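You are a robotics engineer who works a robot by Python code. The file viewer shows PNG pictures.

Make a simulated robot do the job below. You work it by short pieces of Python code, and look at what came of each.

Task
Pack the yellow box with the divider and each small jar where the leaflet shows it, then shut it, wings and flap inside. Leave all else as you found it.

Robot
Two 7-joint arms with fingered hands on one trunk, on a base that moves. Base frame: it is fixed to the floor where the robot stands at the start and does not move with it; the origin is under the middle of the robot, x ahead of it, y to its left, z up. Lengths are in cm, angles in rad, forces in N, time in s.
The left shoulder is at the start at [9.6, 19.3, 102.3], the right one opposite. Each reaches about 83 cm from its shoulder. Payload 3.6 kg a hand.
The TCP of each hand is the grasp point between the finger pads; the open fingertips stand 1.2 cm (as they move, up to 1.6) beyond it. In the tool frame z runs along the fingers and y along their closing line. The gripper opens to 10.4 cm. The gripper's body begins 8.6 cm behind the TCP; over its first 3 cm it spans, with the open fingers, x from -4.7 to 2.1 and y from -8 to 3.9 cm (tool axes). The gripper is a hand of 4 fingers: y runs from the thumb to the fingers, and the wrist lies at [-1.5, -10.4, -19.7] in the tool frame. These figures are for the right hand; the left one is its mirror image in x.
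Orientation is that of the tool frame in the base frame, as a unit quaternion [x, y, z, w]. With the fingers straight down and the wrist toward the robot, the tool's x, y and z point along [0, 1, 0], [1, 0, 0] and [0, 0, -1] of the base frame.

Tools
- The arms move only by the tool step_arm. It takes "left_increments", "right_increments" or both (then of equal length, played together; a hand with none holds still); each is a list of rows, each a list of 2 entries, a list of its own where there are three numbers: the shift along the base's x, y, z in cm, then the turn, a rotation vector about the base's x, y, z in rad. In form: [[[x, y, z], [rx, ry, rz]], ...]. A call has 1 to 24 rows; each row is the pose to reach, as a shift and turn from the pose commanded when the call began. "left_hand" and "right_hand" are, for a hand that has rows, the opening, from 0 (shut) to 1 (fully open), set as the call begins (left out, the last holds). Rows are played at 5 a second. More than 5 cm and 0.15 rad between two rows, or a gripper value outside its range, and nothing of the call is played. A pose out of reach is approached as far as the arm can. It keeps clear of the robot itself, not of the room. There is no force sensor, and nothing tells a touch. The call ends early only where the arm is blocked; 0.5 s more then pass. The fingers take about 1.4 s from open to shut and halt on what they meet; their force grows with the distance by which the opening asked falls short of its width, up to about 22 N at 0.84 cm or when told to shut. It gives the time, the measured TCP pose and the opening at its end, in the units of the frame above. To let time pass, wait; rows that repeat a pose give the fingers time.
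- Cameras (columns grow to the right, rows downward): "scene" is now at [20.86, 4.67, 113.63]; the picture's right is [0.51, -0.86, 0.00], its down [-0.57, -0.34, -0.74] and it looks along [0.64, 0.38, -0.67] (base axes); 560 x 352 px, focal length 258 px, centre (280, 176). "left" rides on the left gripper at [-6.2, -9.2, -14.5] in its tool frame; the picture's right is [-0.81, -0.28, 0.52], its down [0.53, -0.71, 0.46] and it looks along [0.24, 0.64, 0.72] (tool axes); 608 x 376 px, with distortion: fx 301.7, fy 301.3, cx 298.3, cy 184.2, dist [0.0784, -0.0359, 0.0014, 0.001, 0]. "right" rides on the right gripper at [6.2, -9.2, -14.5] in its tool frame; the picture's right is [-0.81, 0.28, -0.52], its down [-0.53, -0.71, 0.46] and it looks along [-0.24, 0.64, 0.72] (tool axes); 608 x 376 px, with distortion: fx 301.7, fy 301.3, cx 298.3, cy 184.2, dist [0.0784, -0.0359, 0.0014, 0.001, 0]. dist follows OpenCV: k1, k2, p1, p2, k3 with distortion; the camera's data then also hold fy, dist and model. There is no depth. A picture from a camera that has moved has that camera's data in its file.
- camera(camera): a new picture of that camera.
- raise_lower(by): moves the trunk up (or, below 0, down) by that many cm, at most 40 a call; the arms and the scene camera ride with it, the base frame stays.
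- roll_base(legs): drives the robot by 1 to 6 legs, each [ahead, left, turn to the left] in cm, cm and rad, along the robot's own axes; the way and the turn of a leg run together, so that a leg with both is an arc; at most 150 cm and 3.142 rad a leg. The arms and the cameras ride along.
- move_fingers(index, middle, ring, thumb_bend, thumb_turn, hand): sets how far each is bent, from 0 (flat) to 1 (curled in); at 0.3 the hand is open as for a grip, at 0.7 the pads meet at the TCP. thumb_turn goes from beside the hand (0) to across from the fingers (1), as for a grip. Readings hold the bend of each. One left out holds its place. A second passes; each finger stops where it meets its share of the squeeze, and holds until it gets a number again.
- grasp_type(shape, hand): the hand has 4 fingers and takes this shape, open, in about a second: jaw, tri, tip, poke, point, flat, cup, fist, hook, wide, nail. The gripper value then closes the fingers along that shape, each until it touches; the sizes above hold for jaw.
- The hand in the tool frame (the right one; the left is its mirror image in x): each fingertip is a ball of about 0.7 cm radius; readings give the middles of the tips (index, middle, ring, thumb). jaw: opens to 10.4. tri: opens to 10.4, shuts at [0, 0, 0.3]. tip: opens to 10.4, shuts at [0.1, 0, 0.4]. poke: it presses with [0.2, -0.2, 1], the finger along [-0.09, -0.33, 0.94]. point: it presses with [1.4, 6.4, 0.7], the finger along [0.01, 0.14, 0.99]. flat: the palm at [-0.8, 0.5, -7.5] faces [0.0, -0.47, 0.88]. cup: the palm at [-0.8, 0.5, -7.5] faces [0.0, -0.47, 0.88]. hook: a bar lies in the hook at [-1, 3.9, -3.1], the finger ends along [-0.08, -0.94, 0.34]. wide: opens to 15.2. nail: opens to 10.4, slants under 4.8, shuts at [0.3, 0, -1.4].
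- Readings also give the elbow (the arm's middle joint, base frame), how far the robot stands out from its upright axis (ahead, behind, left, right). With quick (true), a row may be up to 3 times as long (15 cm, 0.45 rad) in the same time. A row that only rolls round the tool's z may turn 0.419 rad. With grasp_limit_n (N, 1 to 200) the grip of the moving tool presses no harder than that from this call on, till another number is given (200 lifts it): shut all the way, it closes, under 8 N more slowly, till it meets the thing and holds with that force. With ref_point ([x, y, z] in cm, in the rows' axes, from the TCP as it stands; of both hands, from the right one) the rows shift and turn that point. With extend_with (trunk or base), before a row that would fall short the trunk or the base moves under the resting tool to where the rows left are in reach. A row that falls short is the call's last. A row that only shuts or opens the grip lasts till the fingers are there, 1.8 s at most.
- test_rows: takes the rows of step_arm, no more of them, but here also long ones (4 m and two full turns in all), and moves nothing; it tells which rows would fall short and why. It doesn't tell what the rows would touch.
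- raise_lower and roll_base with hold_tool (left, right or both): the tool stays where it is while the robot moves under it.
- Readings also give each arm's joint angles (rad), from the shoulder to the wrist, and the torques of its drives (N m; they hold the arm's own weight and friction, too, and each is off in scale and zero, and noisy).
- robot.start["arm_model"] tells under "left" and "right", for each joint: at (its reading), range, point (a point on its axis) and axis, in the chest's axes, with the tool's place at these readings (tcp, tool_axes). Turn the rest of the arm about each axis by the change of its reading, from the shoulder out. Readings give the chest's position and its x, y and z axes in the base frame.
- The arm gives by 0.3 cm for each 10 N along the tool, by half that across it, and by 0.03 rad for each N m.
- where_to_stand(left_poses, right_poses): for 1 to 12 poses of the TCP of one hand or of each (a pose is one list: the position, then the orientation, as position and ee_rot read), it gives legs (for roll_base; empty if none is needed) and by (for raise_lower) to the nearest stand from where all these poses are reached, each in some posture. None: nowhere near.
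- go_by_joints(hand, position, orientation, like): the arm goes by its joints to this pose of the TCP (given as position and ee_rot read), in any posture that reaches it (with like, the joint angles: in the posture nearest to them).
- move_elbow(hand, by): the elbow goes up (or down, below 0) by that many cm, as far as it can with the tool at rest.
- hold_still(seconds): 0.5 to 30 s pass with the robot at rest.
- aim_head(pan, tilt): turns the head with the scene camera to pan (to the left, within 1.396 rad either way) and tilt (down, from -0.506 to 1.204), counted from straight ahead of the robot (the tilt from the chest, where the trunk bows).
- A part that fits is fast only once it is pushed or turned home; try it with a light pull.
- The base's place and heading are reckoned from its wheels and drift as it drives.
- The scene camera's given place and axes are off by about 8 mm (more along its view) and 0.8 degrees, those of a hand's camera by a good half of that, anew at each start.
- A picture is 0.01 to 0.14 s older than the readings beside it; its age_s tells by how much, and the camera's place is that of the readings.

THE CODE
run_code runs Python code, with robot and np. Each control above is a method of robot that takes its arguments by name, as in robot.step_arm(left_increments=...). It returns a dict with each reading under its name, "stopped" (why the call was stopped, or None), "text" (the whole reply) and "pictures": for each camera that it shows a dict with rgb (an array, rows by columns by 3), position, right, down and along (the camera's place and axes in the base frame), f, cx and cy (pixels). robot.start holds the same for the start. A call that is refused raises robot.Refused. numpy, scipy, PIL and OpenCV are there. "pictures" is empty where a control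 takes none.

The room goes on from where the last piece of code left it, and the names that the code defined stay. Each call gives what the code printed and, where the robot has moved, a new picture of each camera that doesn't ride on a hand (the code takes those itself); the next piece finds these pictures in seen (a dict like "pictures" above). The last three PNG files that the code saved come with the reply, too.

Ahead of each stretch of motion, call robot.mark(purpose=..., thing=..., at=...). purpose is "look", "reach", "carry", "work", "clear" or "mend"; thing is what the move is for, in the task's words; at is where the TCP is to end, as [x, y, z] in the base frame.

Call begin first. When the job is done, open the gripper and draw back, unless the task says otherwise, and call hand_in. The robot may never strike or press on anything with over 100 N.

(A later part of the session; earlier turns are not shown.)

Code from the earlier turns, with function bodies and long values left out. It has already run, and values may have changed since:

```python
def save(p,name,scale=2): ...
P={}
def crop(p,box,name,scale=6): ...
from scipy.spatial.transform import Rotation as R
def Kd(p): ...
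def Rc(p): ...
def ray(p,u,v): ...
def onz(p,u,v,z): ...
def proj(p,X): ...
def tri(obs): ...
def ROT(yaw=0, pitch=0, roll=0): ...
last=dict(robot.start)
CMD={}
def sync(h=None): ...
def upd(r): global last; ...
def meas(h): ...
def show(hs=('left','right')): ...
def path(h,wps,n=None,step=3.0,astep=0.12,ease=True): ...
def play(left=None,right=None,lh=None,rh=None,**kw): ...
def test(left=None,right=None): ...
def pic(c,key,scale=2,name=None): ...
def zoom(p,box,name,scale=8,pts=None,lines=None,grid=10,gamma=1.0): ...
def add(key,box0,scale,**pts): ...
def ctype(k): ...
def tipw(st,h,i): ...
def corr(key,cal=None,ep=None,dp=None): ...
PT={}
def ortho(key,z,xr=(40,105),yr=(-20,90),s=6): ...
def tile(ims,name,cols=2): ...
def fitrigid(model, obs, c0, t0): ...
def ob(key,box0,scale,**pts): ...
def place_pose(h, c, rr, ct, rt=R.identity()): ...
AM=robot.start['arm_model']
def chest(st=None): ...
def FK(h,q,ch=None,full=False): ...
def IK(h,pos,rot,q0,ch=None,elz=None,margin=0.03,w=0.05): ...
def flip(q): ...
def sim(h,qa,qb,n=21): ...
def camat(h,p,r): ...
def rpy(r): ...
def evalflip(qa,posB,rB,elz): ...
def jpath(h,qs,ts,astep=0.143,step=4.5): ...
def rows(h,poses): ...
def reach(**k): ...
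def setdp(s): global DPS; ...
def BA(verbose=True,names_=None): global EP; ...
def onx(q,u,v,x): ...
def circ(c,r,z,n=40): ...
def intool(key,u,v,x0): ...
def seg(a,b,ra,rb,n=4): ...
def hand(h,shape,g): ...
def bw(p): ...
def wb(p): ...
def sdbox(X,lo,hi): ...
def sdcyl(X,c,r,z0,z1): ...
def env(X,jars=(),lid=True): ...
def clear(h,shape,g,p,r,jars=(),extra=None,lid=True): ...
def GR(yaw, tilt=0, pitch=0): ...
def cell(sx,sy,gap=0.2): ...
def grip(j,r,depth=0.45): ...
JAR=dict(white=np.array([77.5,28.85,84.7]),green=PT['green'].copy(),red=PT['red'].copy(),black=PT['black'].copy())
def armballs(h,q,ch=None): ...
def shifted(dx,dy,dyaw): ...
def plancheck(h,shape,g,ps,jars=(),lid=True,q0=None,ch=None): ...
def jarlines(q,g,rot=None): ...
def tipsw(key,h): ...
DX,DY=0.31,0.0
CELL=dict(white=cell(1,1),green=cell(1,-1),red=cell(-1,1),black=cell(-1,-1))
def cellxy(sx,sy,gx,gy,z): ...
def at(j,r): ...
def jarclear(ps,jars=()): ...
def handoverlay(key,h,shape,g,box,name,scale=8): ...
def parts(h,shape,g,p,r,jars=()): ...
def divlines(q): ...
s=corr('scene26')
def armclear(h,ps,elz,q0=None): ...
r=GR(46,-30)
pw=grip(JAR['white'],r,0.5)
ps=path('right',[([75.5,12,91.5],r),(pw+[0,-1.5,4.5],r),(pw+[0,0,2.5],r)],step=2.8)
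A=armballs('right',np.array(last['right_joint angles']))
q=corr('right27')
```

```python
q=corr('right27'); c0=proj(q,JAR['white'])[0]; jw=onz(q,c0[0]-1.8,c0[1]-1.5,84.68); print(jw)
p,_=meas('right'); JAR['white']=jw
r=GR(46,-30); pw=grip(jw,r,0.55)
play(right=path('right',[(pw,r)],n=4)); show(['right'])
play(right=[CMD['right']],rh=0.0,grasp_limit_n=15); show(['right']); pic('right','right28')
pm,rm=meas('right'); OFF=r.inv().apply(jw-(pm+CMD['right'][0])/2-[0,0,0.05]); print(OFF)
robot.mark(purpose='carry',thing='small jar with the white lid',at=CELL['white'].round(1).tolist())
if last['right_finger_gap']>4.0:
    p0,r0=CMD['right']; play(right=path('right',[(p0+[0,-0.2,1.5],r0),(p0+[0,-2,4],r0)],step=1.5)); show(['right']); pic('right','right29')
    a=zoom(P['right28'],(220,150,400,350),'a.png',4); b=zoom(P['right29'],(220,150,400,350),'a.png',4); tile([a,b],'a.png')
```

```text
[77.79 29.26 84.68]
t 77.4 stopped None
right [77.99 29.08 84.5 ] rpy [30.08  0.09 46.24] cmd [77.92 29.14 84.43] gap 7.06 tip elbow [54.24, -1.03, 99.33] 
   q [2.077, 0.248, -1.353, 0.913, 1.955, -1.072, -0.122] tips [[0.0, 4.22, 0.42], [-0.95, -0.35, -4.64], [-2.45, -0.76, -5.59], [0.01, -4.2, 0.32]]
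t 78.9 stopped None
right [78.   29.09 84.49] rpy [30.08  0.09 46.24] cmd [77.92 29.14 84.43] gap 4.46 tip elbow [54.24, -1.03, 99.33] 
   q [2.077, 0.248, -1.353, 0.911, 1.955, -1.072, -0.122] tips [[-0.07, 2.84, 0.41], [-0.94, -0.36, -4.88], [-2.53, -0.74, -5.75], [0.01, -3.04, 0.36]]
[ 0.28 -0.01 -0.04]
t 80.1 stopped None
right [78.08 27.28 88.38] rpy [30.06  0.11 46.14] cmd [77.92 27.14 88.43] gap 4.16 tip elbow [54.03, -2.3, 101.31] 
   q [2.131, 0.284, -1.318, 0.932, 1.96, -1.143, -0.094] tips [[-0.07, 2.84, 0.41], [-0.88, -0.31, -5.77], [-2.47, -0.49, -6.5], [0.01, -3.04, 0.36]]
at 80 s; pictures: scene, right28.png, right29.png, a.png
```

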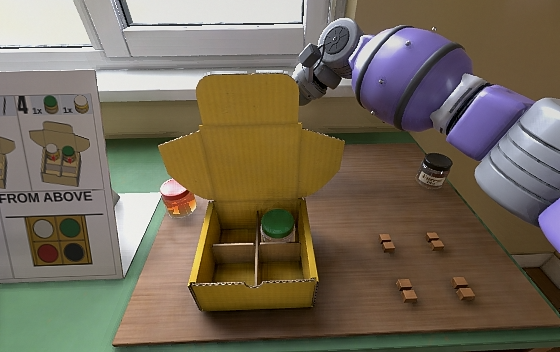

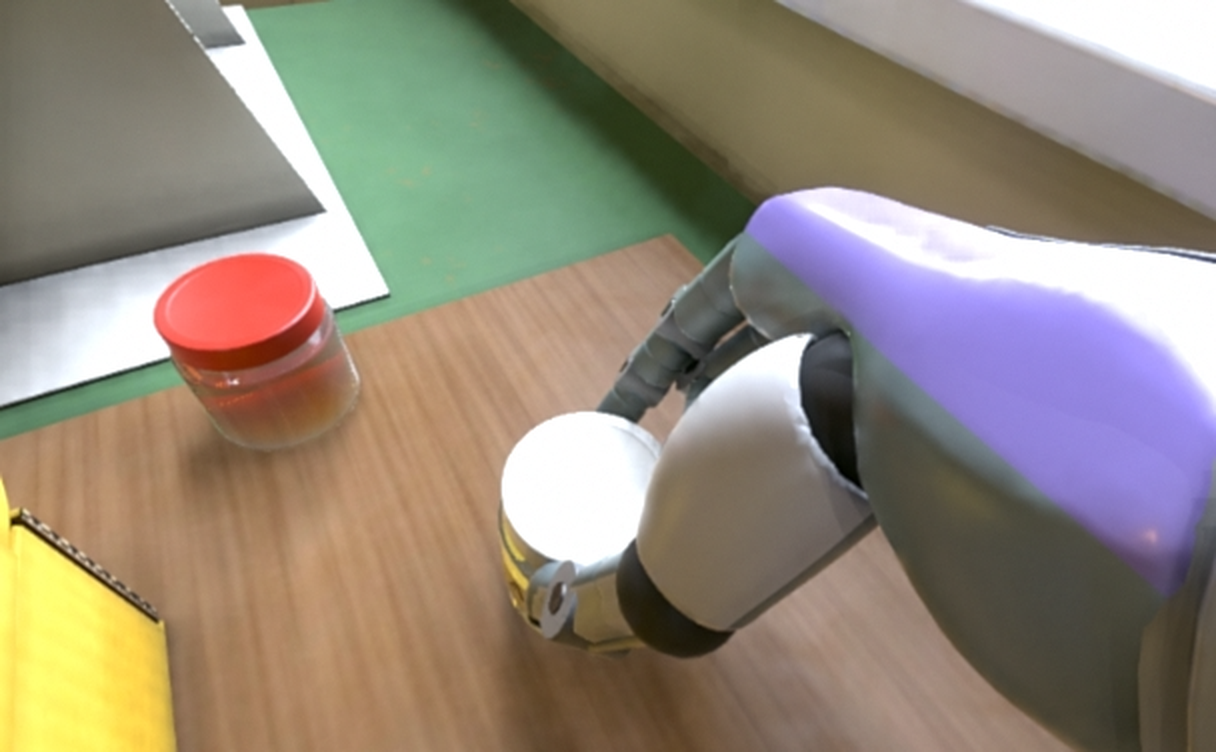

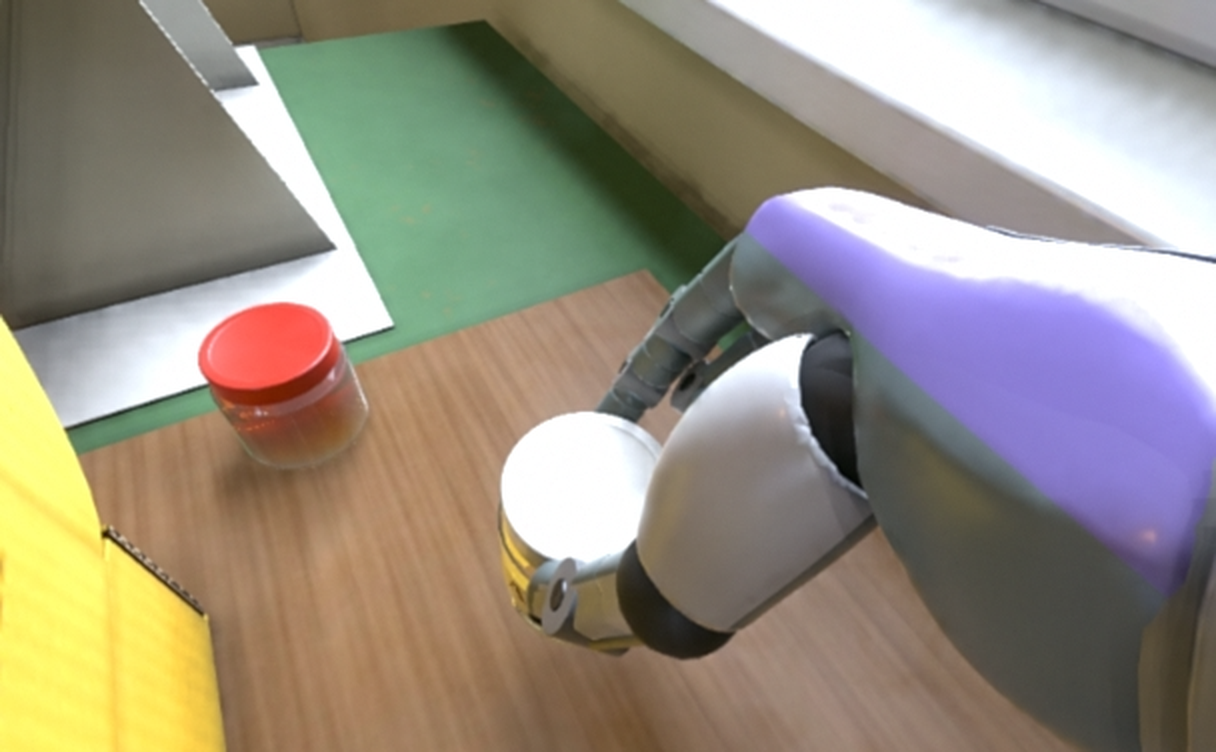

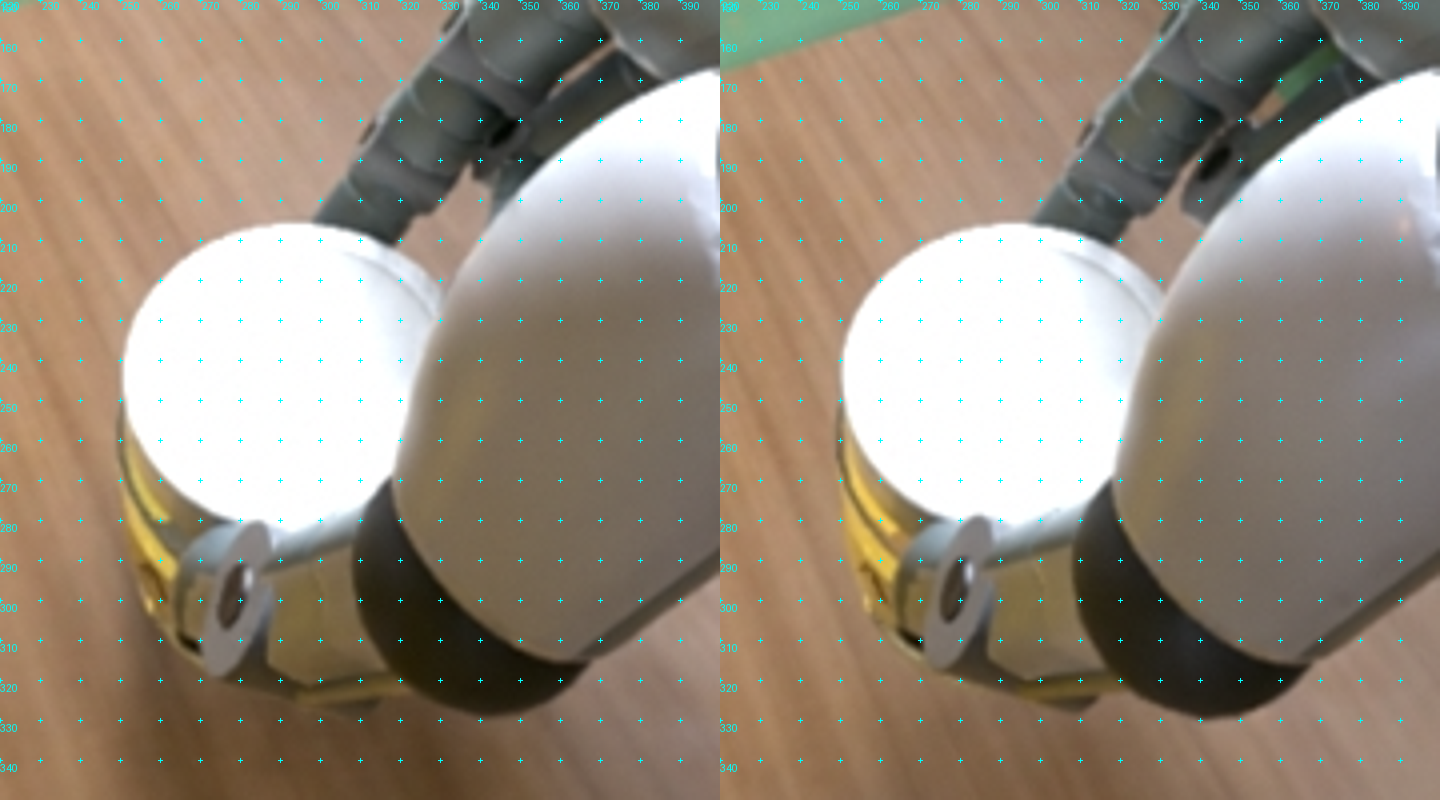

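```python
GJ=bw([DX+3.05,DY-3.14,85.0])
for yaw in (-41,-45,-49): print(yaw,parts('right','tip',5.2,*at(cellxy(1,1,0.2,0.25,85.05),GR(yaw,-30)),[GJ]))
rp=GR(-46,-30)
ps=path('right',[at([75.5,13,91.5],GR(44,-30)),at([69,5.5,93],GR(30,-30)),at([59,8.5,93.6],GR(2,-30)),at([57.5,20,93.8],GR(-30,-30)),at(cellxy(1,1,0.05,0.45,92.6),rp),at(cellxy(1,1,0.25,0.45,90.3),rp)],step=3.2,astep=0.12)
c1=plancheck('right','tip',4.6,ps,[GJ]); c2=jarclear(ps,[GJ]); armclear('right',ps[::2],102)
test(right=ps+[at(cellxy(1,1,0.2,0.25,85.05),rp)])
```

```text
-41 {'wallL': 0.86, 'back': 0.18, 'div': 0.22, 'lid': 0.09, 'jar0': 0.51}
-45 {'wallL': 0.68, 'back': 0.39, 'div': 0.29, 'lid': 0.3, 'jar0': 0.51}
-49 {'wallL': 0.45, 'back': 0.62, 'div': 0.25, 'lid': 0.52, 'jar0': 0.52}
min clearance (0.44, 'lid', 2) row 24 of 25
jar clearance (0.71, 'lid')
arm clearance [5.4, 8.4, 12.0, 15.9, 21.4, 23.7, 25.4, 25.0, 20.6, 16.7, 12.7, 10.0, 9.5] q [ 2.28  0.2  -1.51  2.14  0.95 -1.98  2.75] e 0.63
right hand would fall short: row 15, 16, 17, 18, 19 (row 15: joint 4 at its end (1 is at the shoulder); short by 0.8 cm and 0.035 rad; another posture of the arm reaches the last pose; with extend_with the robot looks for a place from which the rows are in reach)
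right fingertips at the last pose, as now bent (base frame): [[63.7, 27.2, 84.5], [58.8, 26.7, 89.4], [57.4, 25.6, 89.2], [59.6, 31.4, 84.6]]
at 80 s; pictures: scene
```

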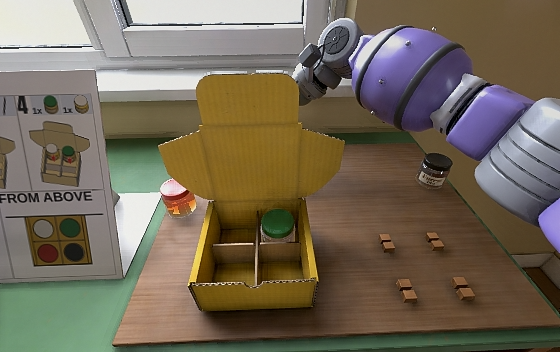

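```python
def simpath(h,ps,ch,elz,q0=None,verbose=3):
    q=np.array(last[h+'_joint angles']) if q0 is None else q0; worst=0; rg=np.array(AM[h]['range']); mg=9
    for i,(p,r) in enumerate(ps):
        q,e=IK(h,p,r,q,ch,elz=elz); worst=max(worst,e); m=np.minimum(q-rg[:,0],rg[:,1]-q); 
        if m.min()<mg: mg=m.min(); w=(i,int(m.argmin())+1)
    print('worst err',round(worst,2),'min margin',round(mg,2),'row/joint',w,'end q',q); return q
fin=[at(cellxy(1,1,0.2,0.25,85.05),GR(-47,-30))]
for d in ((-7,0,0),(-9,0,0),(-9,3,0),(-11,3,0)):
    for elz in (102,108):
        print(d,elz,end=' '); simpath('right',ps[8:]+fin,shifted(*d),elz)
```

```text
(-7, 0, 0) 102 worst err 0.15 min margin 0.03 row/joint (13, 6) end q [ 2.19  0.21 -1.6   1.92  0.77 -1.82  2.62]
(-7, 0, 0) 108 worst err 0.0 min margin 0.18 row/joint (14, 6) end q [ 2.4   0.18 -1.8   1.92  0.94 -1.65  2.77]
(-9, 0, 0) 102 worst err 0.0 min margin 0.05 row/joint (14, 6) end q [ 2.19  0.21 -1.6   1.85  0.76 -1.77  2.57]
(-9, 0, 0) 108 worst err 0.0 min margin 0.22 row/joint (14, 6) end q [ 2.4   0.18 -1.81  1.85  0.94 -1.6   2.72]
(-9, 3, 0) 102 worst err 0.0 min margin 0.07 row/joint (14, 6) end q [ 2.19  0.31 -1.6   1.93  0.76 -1.76  2.56]
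(-9, 3, 0) 108 worst err 0.0 min margin 0.23 row/joint (9, 4) end q [ 2.4   0.28 -1.82  1.93  0.91 -1.59  2.71]
(-11, 3, 0) 102 worst err 0.05 min margin 0.11 row/joint (14, 6) end q [ 2.19  0.3  -1.6   1.86  0.75 -1.71  2.51]
(-11, 3, 0) 108 worst err 0.07 min margin 0.03 row/joint (0, 5) end q [ 2.4   0.27 -1.83  1.86  0.91 -1.55  2.66]
at 80 s; pictures: none, as the robot has not moved
```

```python
ps=path('right',[at([76.5,14,91.5],GR(43,-30)),at([73.5,5.5,93],GR(32,-30))],step=3.2)
plancheck('right','tip',4.6,ps,[GJ]); plancheck('right','tip',4.6,[(ps[-1][0]-[d,0,0],ps[-1][1]) for d in range(10)])
if reach(right=ps):
    play(right=ps); pc,rc=CMD['right']; pm0=meas('right')[0]
    r=upd(robot.roll_base(legs=[[-9,0,0]],hold_tool='left')); print(r['stopped'],r['robot x, y, heading'],r['chest position']); sync(); show()
    rp=GR(-47,-30)
    ps=path('right',[at([58.5,9,93.6],GR(5,-30)),at([57.8,20,93.8],GR(-28,-30)),at(cellxy(1,1,0.05,0.45,92.6),rp),at(cellxy(1,1,0.3,0.45,90.4),rp)],step=3.0,astep=0.12)
    c1=plancheck('right','tip',4.6,ps,[GJ]); c2=jarclear(ps,[GJ]); test(right=ps+fin)
    pic('scene','scene30',3)
```

```text
min clearance (5.06, 'lid', 67) row 0 of 9
min clearance (6.01, 'lid', 0) row 9 of 10
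every row is in reach
right fingertips at the last pose, as now bent (base frame): [[76.0, 7.0, 92.4], [75.4, 2.1, 97.3], [76.2, 0.5, 97.1], [71.0, 3.8, 92.5]]
None [5.4, 23.37, -0.001] [13.17, 23.24, 103.93]
t 84.8 stopped None
left [45.12 67.28 93.91] rpy [0.   0.16 0.  ] cmd [45.12 67.28 93.91] gap 10.39 jaw elbow [11.66, 72.96, 96.63] 
   q [0.045, 1.262, 1.203, 2.108, 1.461, -1.58, 0.246] tips [[-0.64, 5.84, 0.29], [1.11, 5.86, 0.41], [2.78, 6.03, 0.01], [-0.04, -5.88, 0.24]]
right [65.19  5.64 92.63] rpy [29.98  0.17 32.09] cmd [65.19  5.64 92.63] gap 4.16 tip elbow [35.91, -19.14, 102.48] 
   q [2.15, 0.918, -1.274, 1.393, 2.009, -1.187, 0.037] tips [[-0.07, 2.84, 0.41], [-0.88, -0.31, -5.77], [-2.47, -0.49, -6.5], [0.01, -3.04, 0.36]]
min clearance (0.45, 'lid', 2) row 15 of 16
jar clearance (0.66, 'lid')
every row is in reach
right fingertips at the last pose, as now bent (base frame): [[63.5, 27.0, 84.6], [58.5, 26.6, 89.5], [57.1, 25.6, 89.3], [59.4, 31.3, 84.7]]
at 85 s; pictures: scene, scene30.png
```

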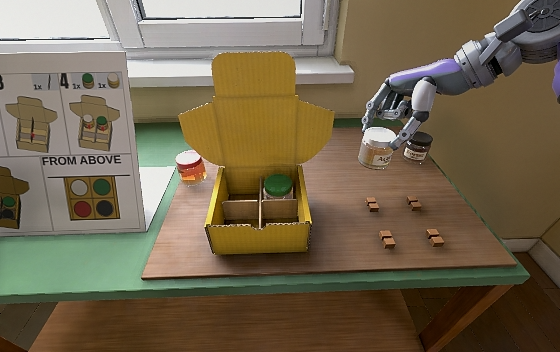

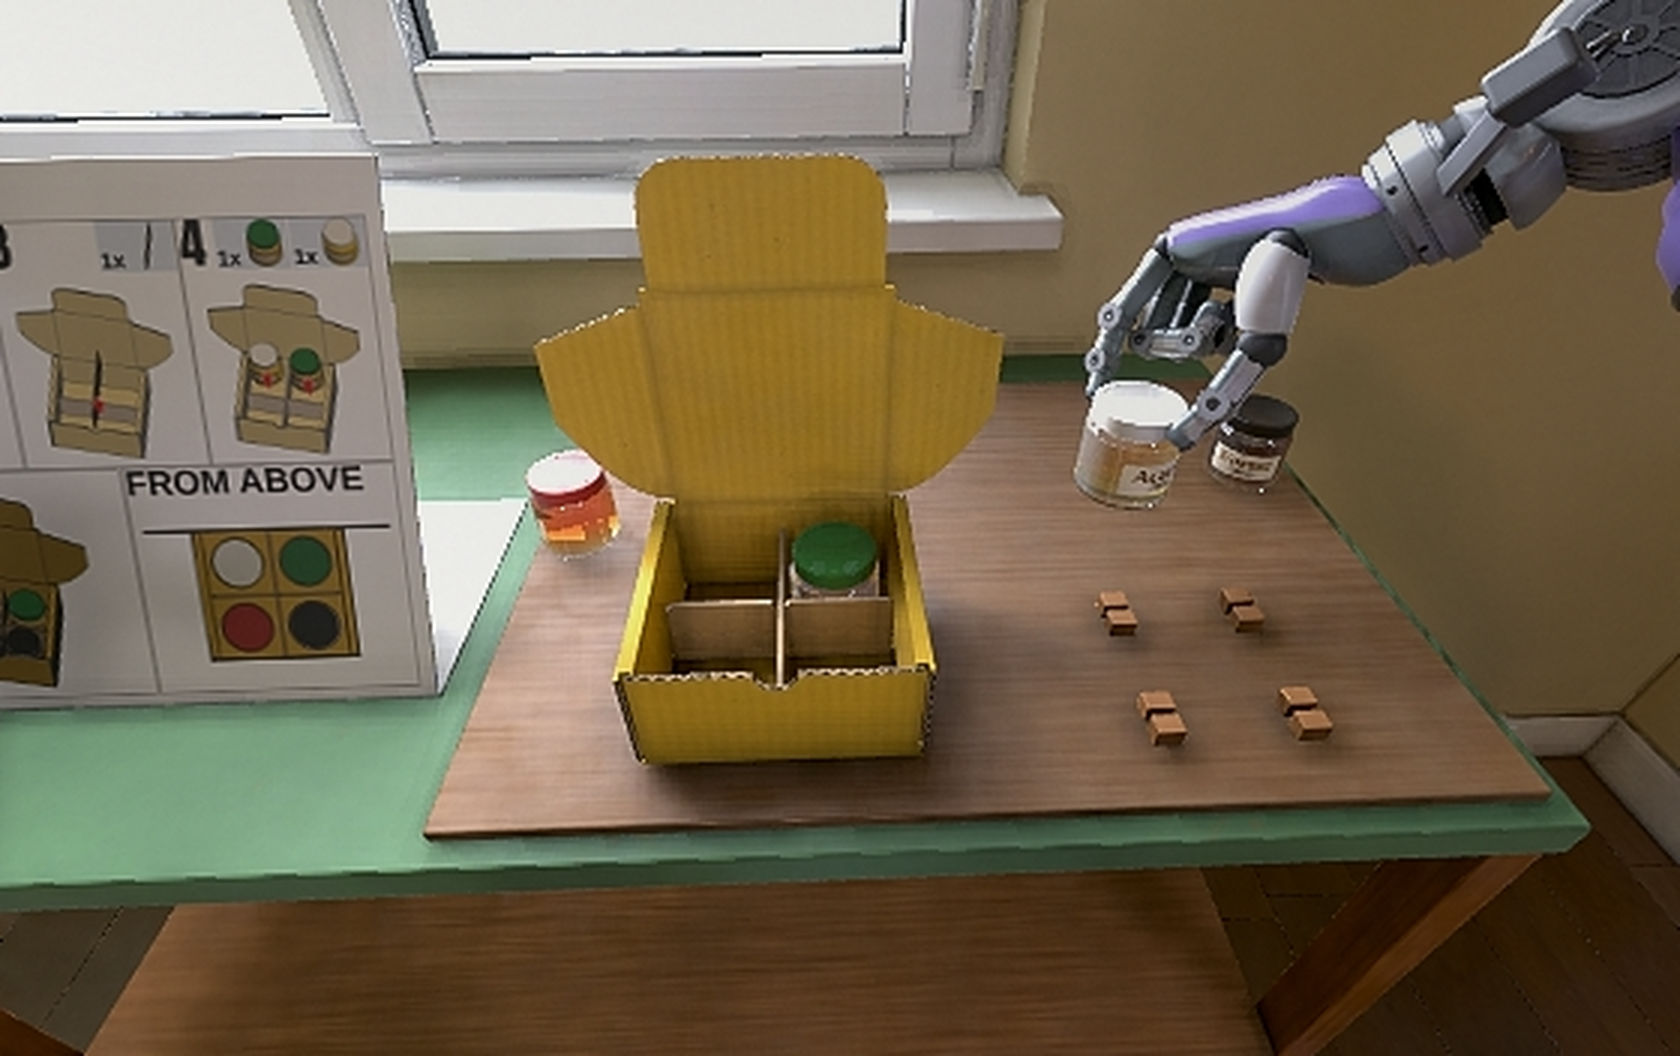

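```python
s=corr('scene30')
zoom(P['scene30'],(170,90,350,270),'a.png',7,lines=divlines(s),pts=proj(s,[PT[n] for n in ('wingL','wingR','lidTL','lidTR','fbl','fbr','wLfo','wRfo','notchL','notchR','red','hingeL','hingeR')]),grid=0,gamma=0.8)
```

```text
at 85 s; pictures: a.png
```

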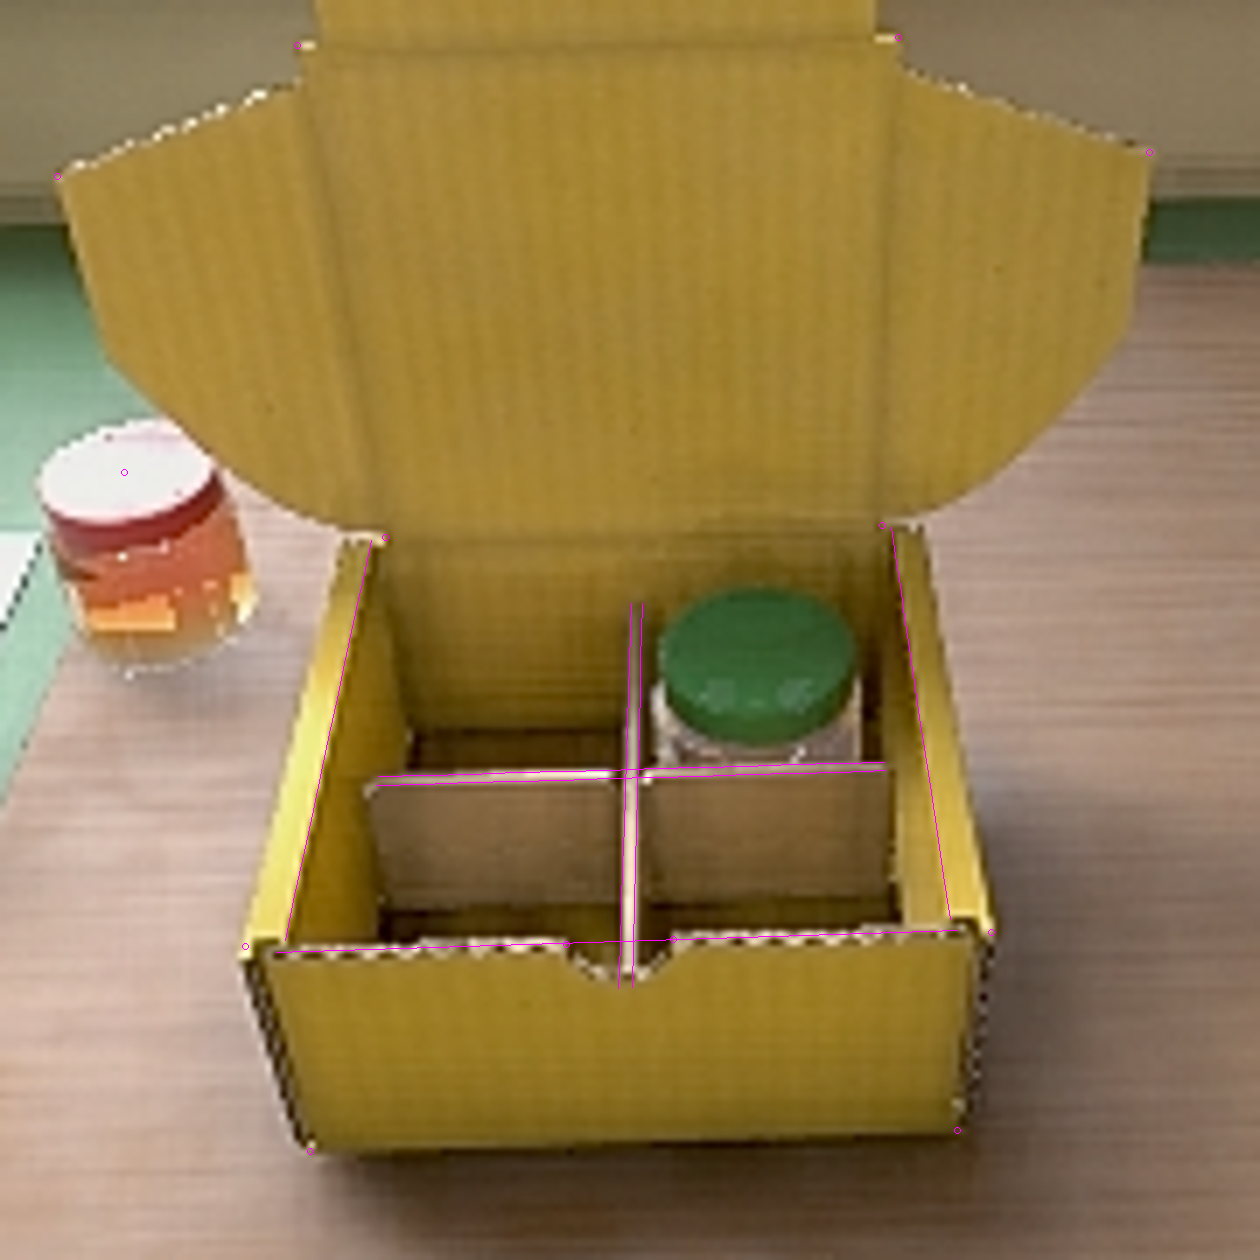

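```python
robot.mark(purpose='carry',thing='small jar with the white lid',at=CELL['white'].round(1).tolist())
play(right=ps); show(['right']); pic('right','right31'); pic('scene','scene31',3)
p,r=meas('right'); jt=p+r.apply(OFF); print(wb(jt)-[DX,DY,0])
q=corr('right31'); zoom(P['right31'],(130,60,450,376),'a.png',4,lines=divlines(q)+jarlines(q,jt),gamma=0.7,grid=0)
q=corr('scene31'); zoom(P['scene31'],(200,140,310,240),'b.png',10,lines=divlines(q)+jarlines(q,jt)[3:],gamma=0.7,grid=0)
```

```text
t 88.3 stopped None
right [61.33 28.98 90.25] rpy [ 30.19  -0.24 -46.81] cmd [61.62 29.21 90.23] gap 4.16 tip elbow [45.69, -0.05, 105.99] 
   q [2.297, 0.216, -1.55, 1.868, 0.878, -1.803, 2.545] tips [[-0.07, 2.84, 0.41], [-0.88, -0.31, -5.77], [-2.47, -0.49, -6.5], [0.01, -3.04, 0.36]]
[ 2.8   3.03 90.42]
at 88 s; pictures: scene, scene31.png, a.png, b.png
```

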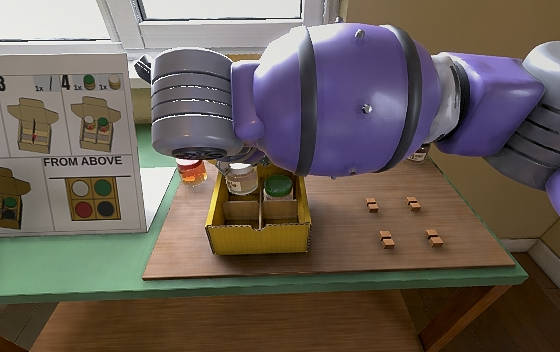

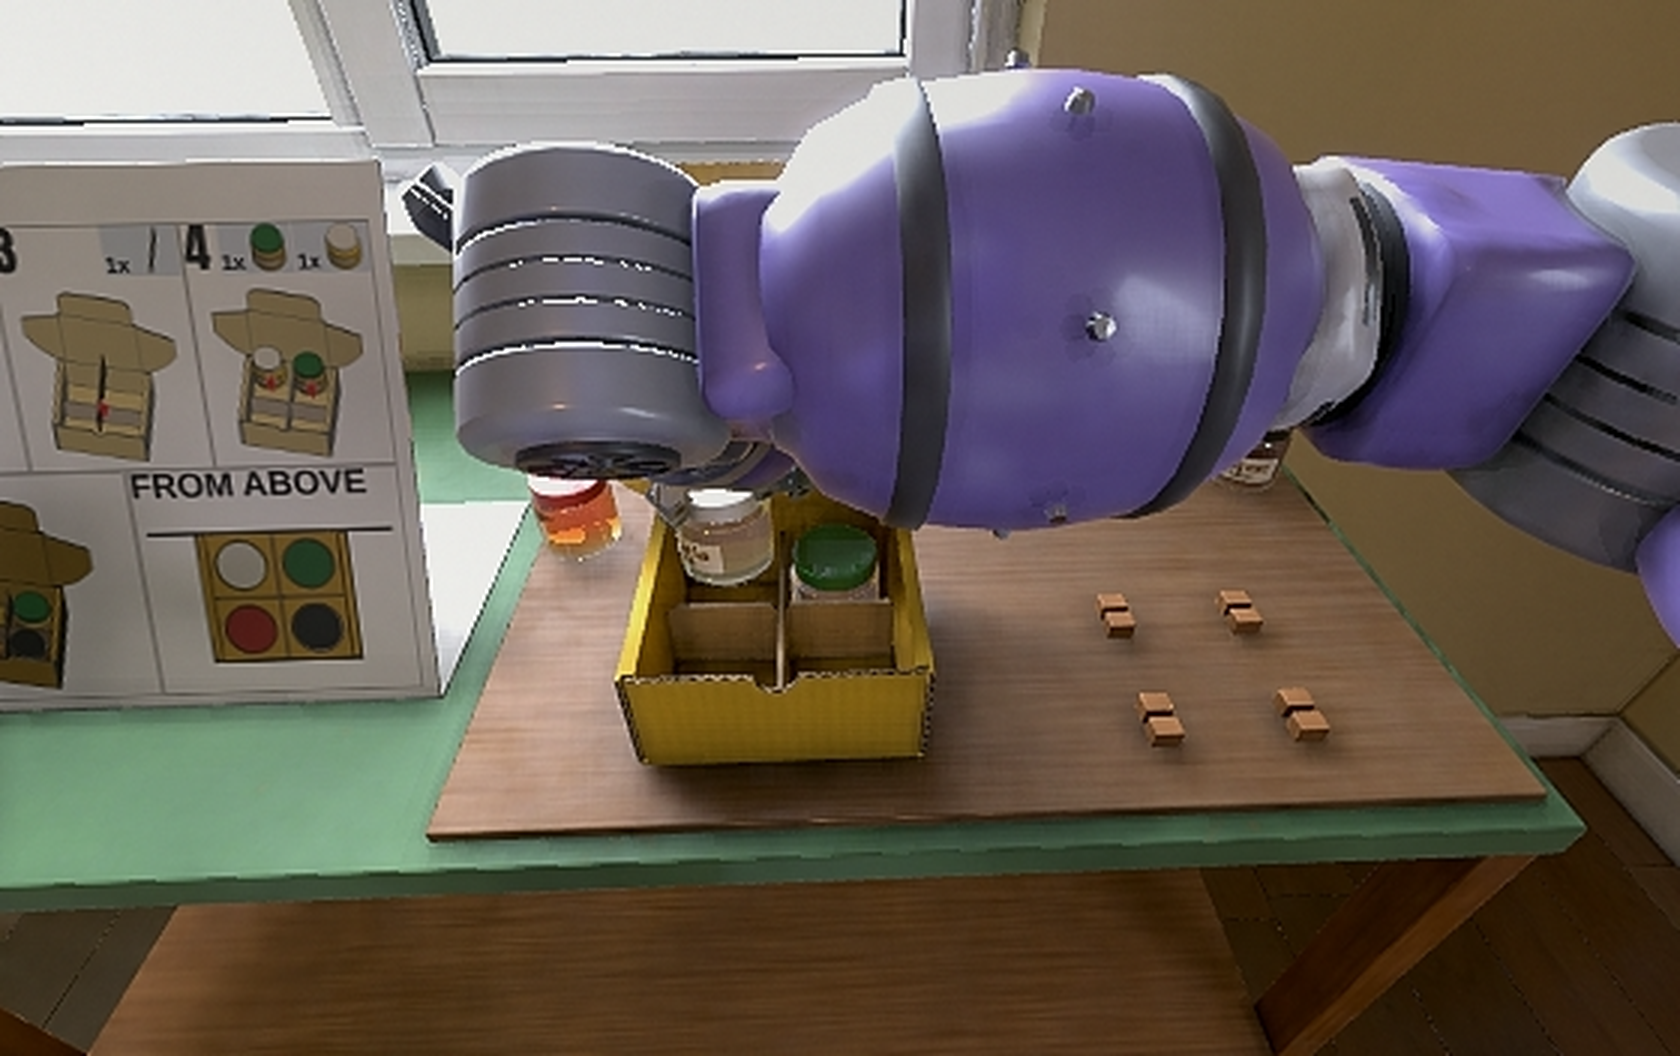

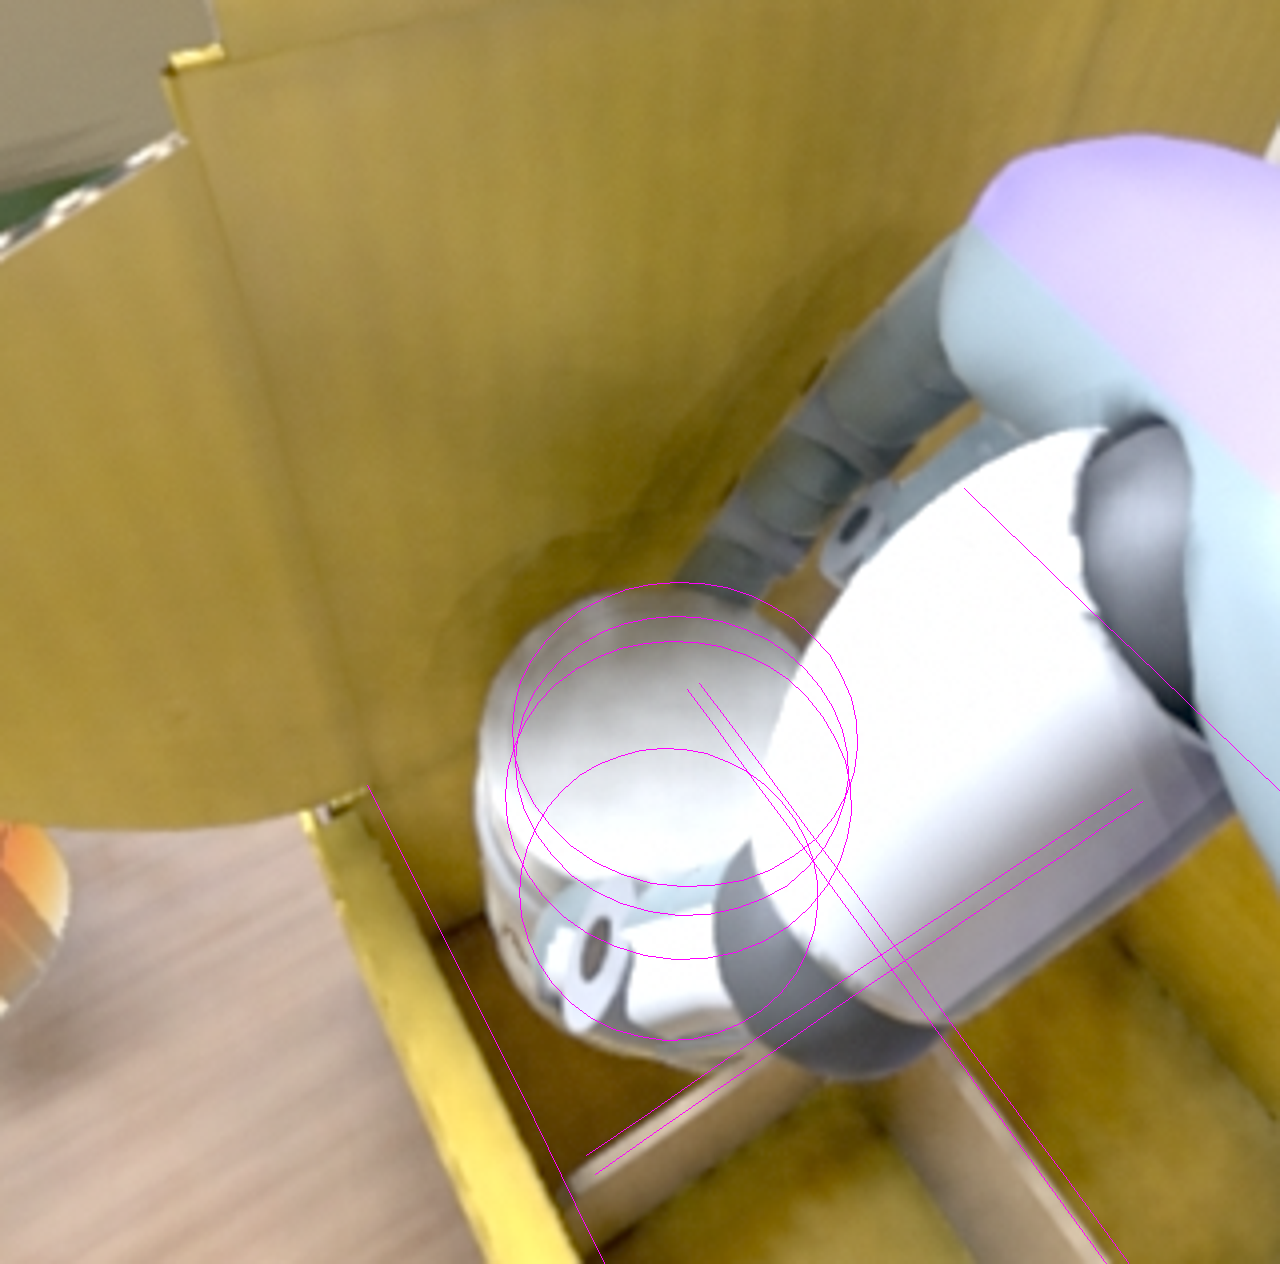

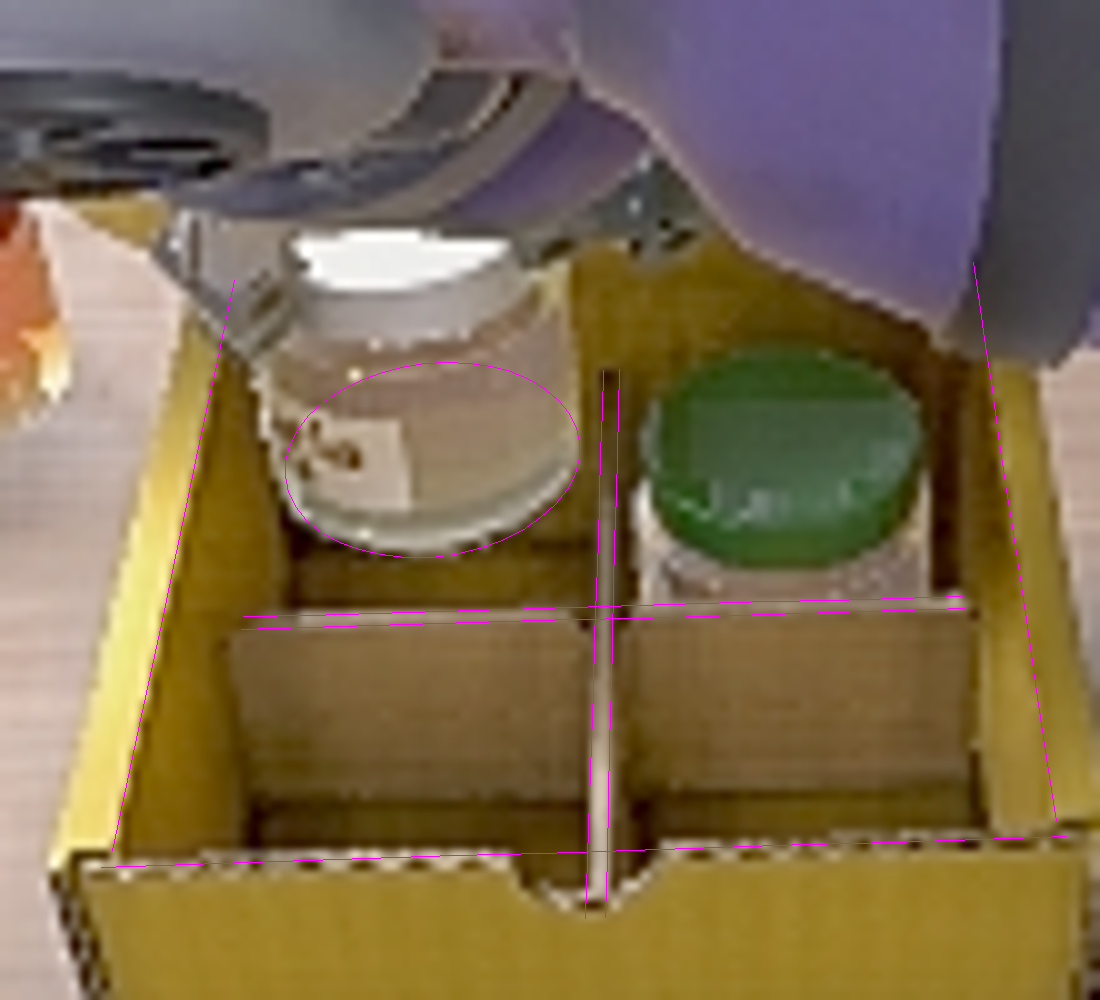

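```python
print(P['right31']['state']['right_position'],P['right31']['position'],P['right31']['age_s'],P['scene31']['state']['right_position'])
pic('right','right32'); pic('scene','scene32',3); show(['right'])
def relcam(key,h):
    st=P[key]['state']; p=np.array(st[h+'_position']); r=R.from_quat(st[h+'_ee_rot']); return r.inv().apply(P[key]['position']-p), np.degrees((r.inv()*R.from_matrix(Rc(P[key]).T)).as_rotvec())
for k in ('right0','right10','right22','right27','right29','right31','right32'): print(k,*relcam(k,'right'))
p,r=meas('right'); jt=p+r.apply(OFF); print(wb(jt)-[DX,DY,0])
q=corr('right32'); zoom(P['right32'],(130,60,450,376),'a.png',4,lines=divlines(q)+jarlines(q,jt),gamma=0.7,grid=0)
```

```text
[61.33, 28.98, 90.25] [ 53.84  34.7  105.8 ] 0.027 [61.33, 28.98, 90.25]
t 88.3 stopped None
right [61.33 28.98 90.25] rpy [ 30.19  -0.24 -46.81] cmd [61.62 29.21 90.23] gap 4.16 tip elbow [45.69, -0.05, 105.99] 
   q [2.297, 0.216, -1.55, 1.868, 0.878, -1.803, 2.545] tips [[-0.07, 2.84, 0.41], [-0.88, -0.31, -5.77], [-2.47, -0.49, -6.5], [0.01, -3.04, 0.36]]
right0 [  6.28  -9.23 -14.48] [-33.33  48.48 142.27]
right10 [  6.36  -9.23 -14.53] [-33.44  48.14 142.29]
right22 [  6.23  -9.02 -14.37] [-33.18  48.32 142.46]
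right27 [  6.3   -9.04 -14.52] [-33.57  48.01 142.67]
right29 [  6.27  -9.   -14.44] [-33.34  48.31 142.49]
right31 [  6.5   -9.23 -14.25] [-33.3   48.07 142.6 ]
right32 [  6.5   -9.23 -14.25] [-33.3   48.07 142.6 ]
[ 2.8   3.03 90.42]
at 88 s; pictures: right32.png, scene32.png, a.png
```

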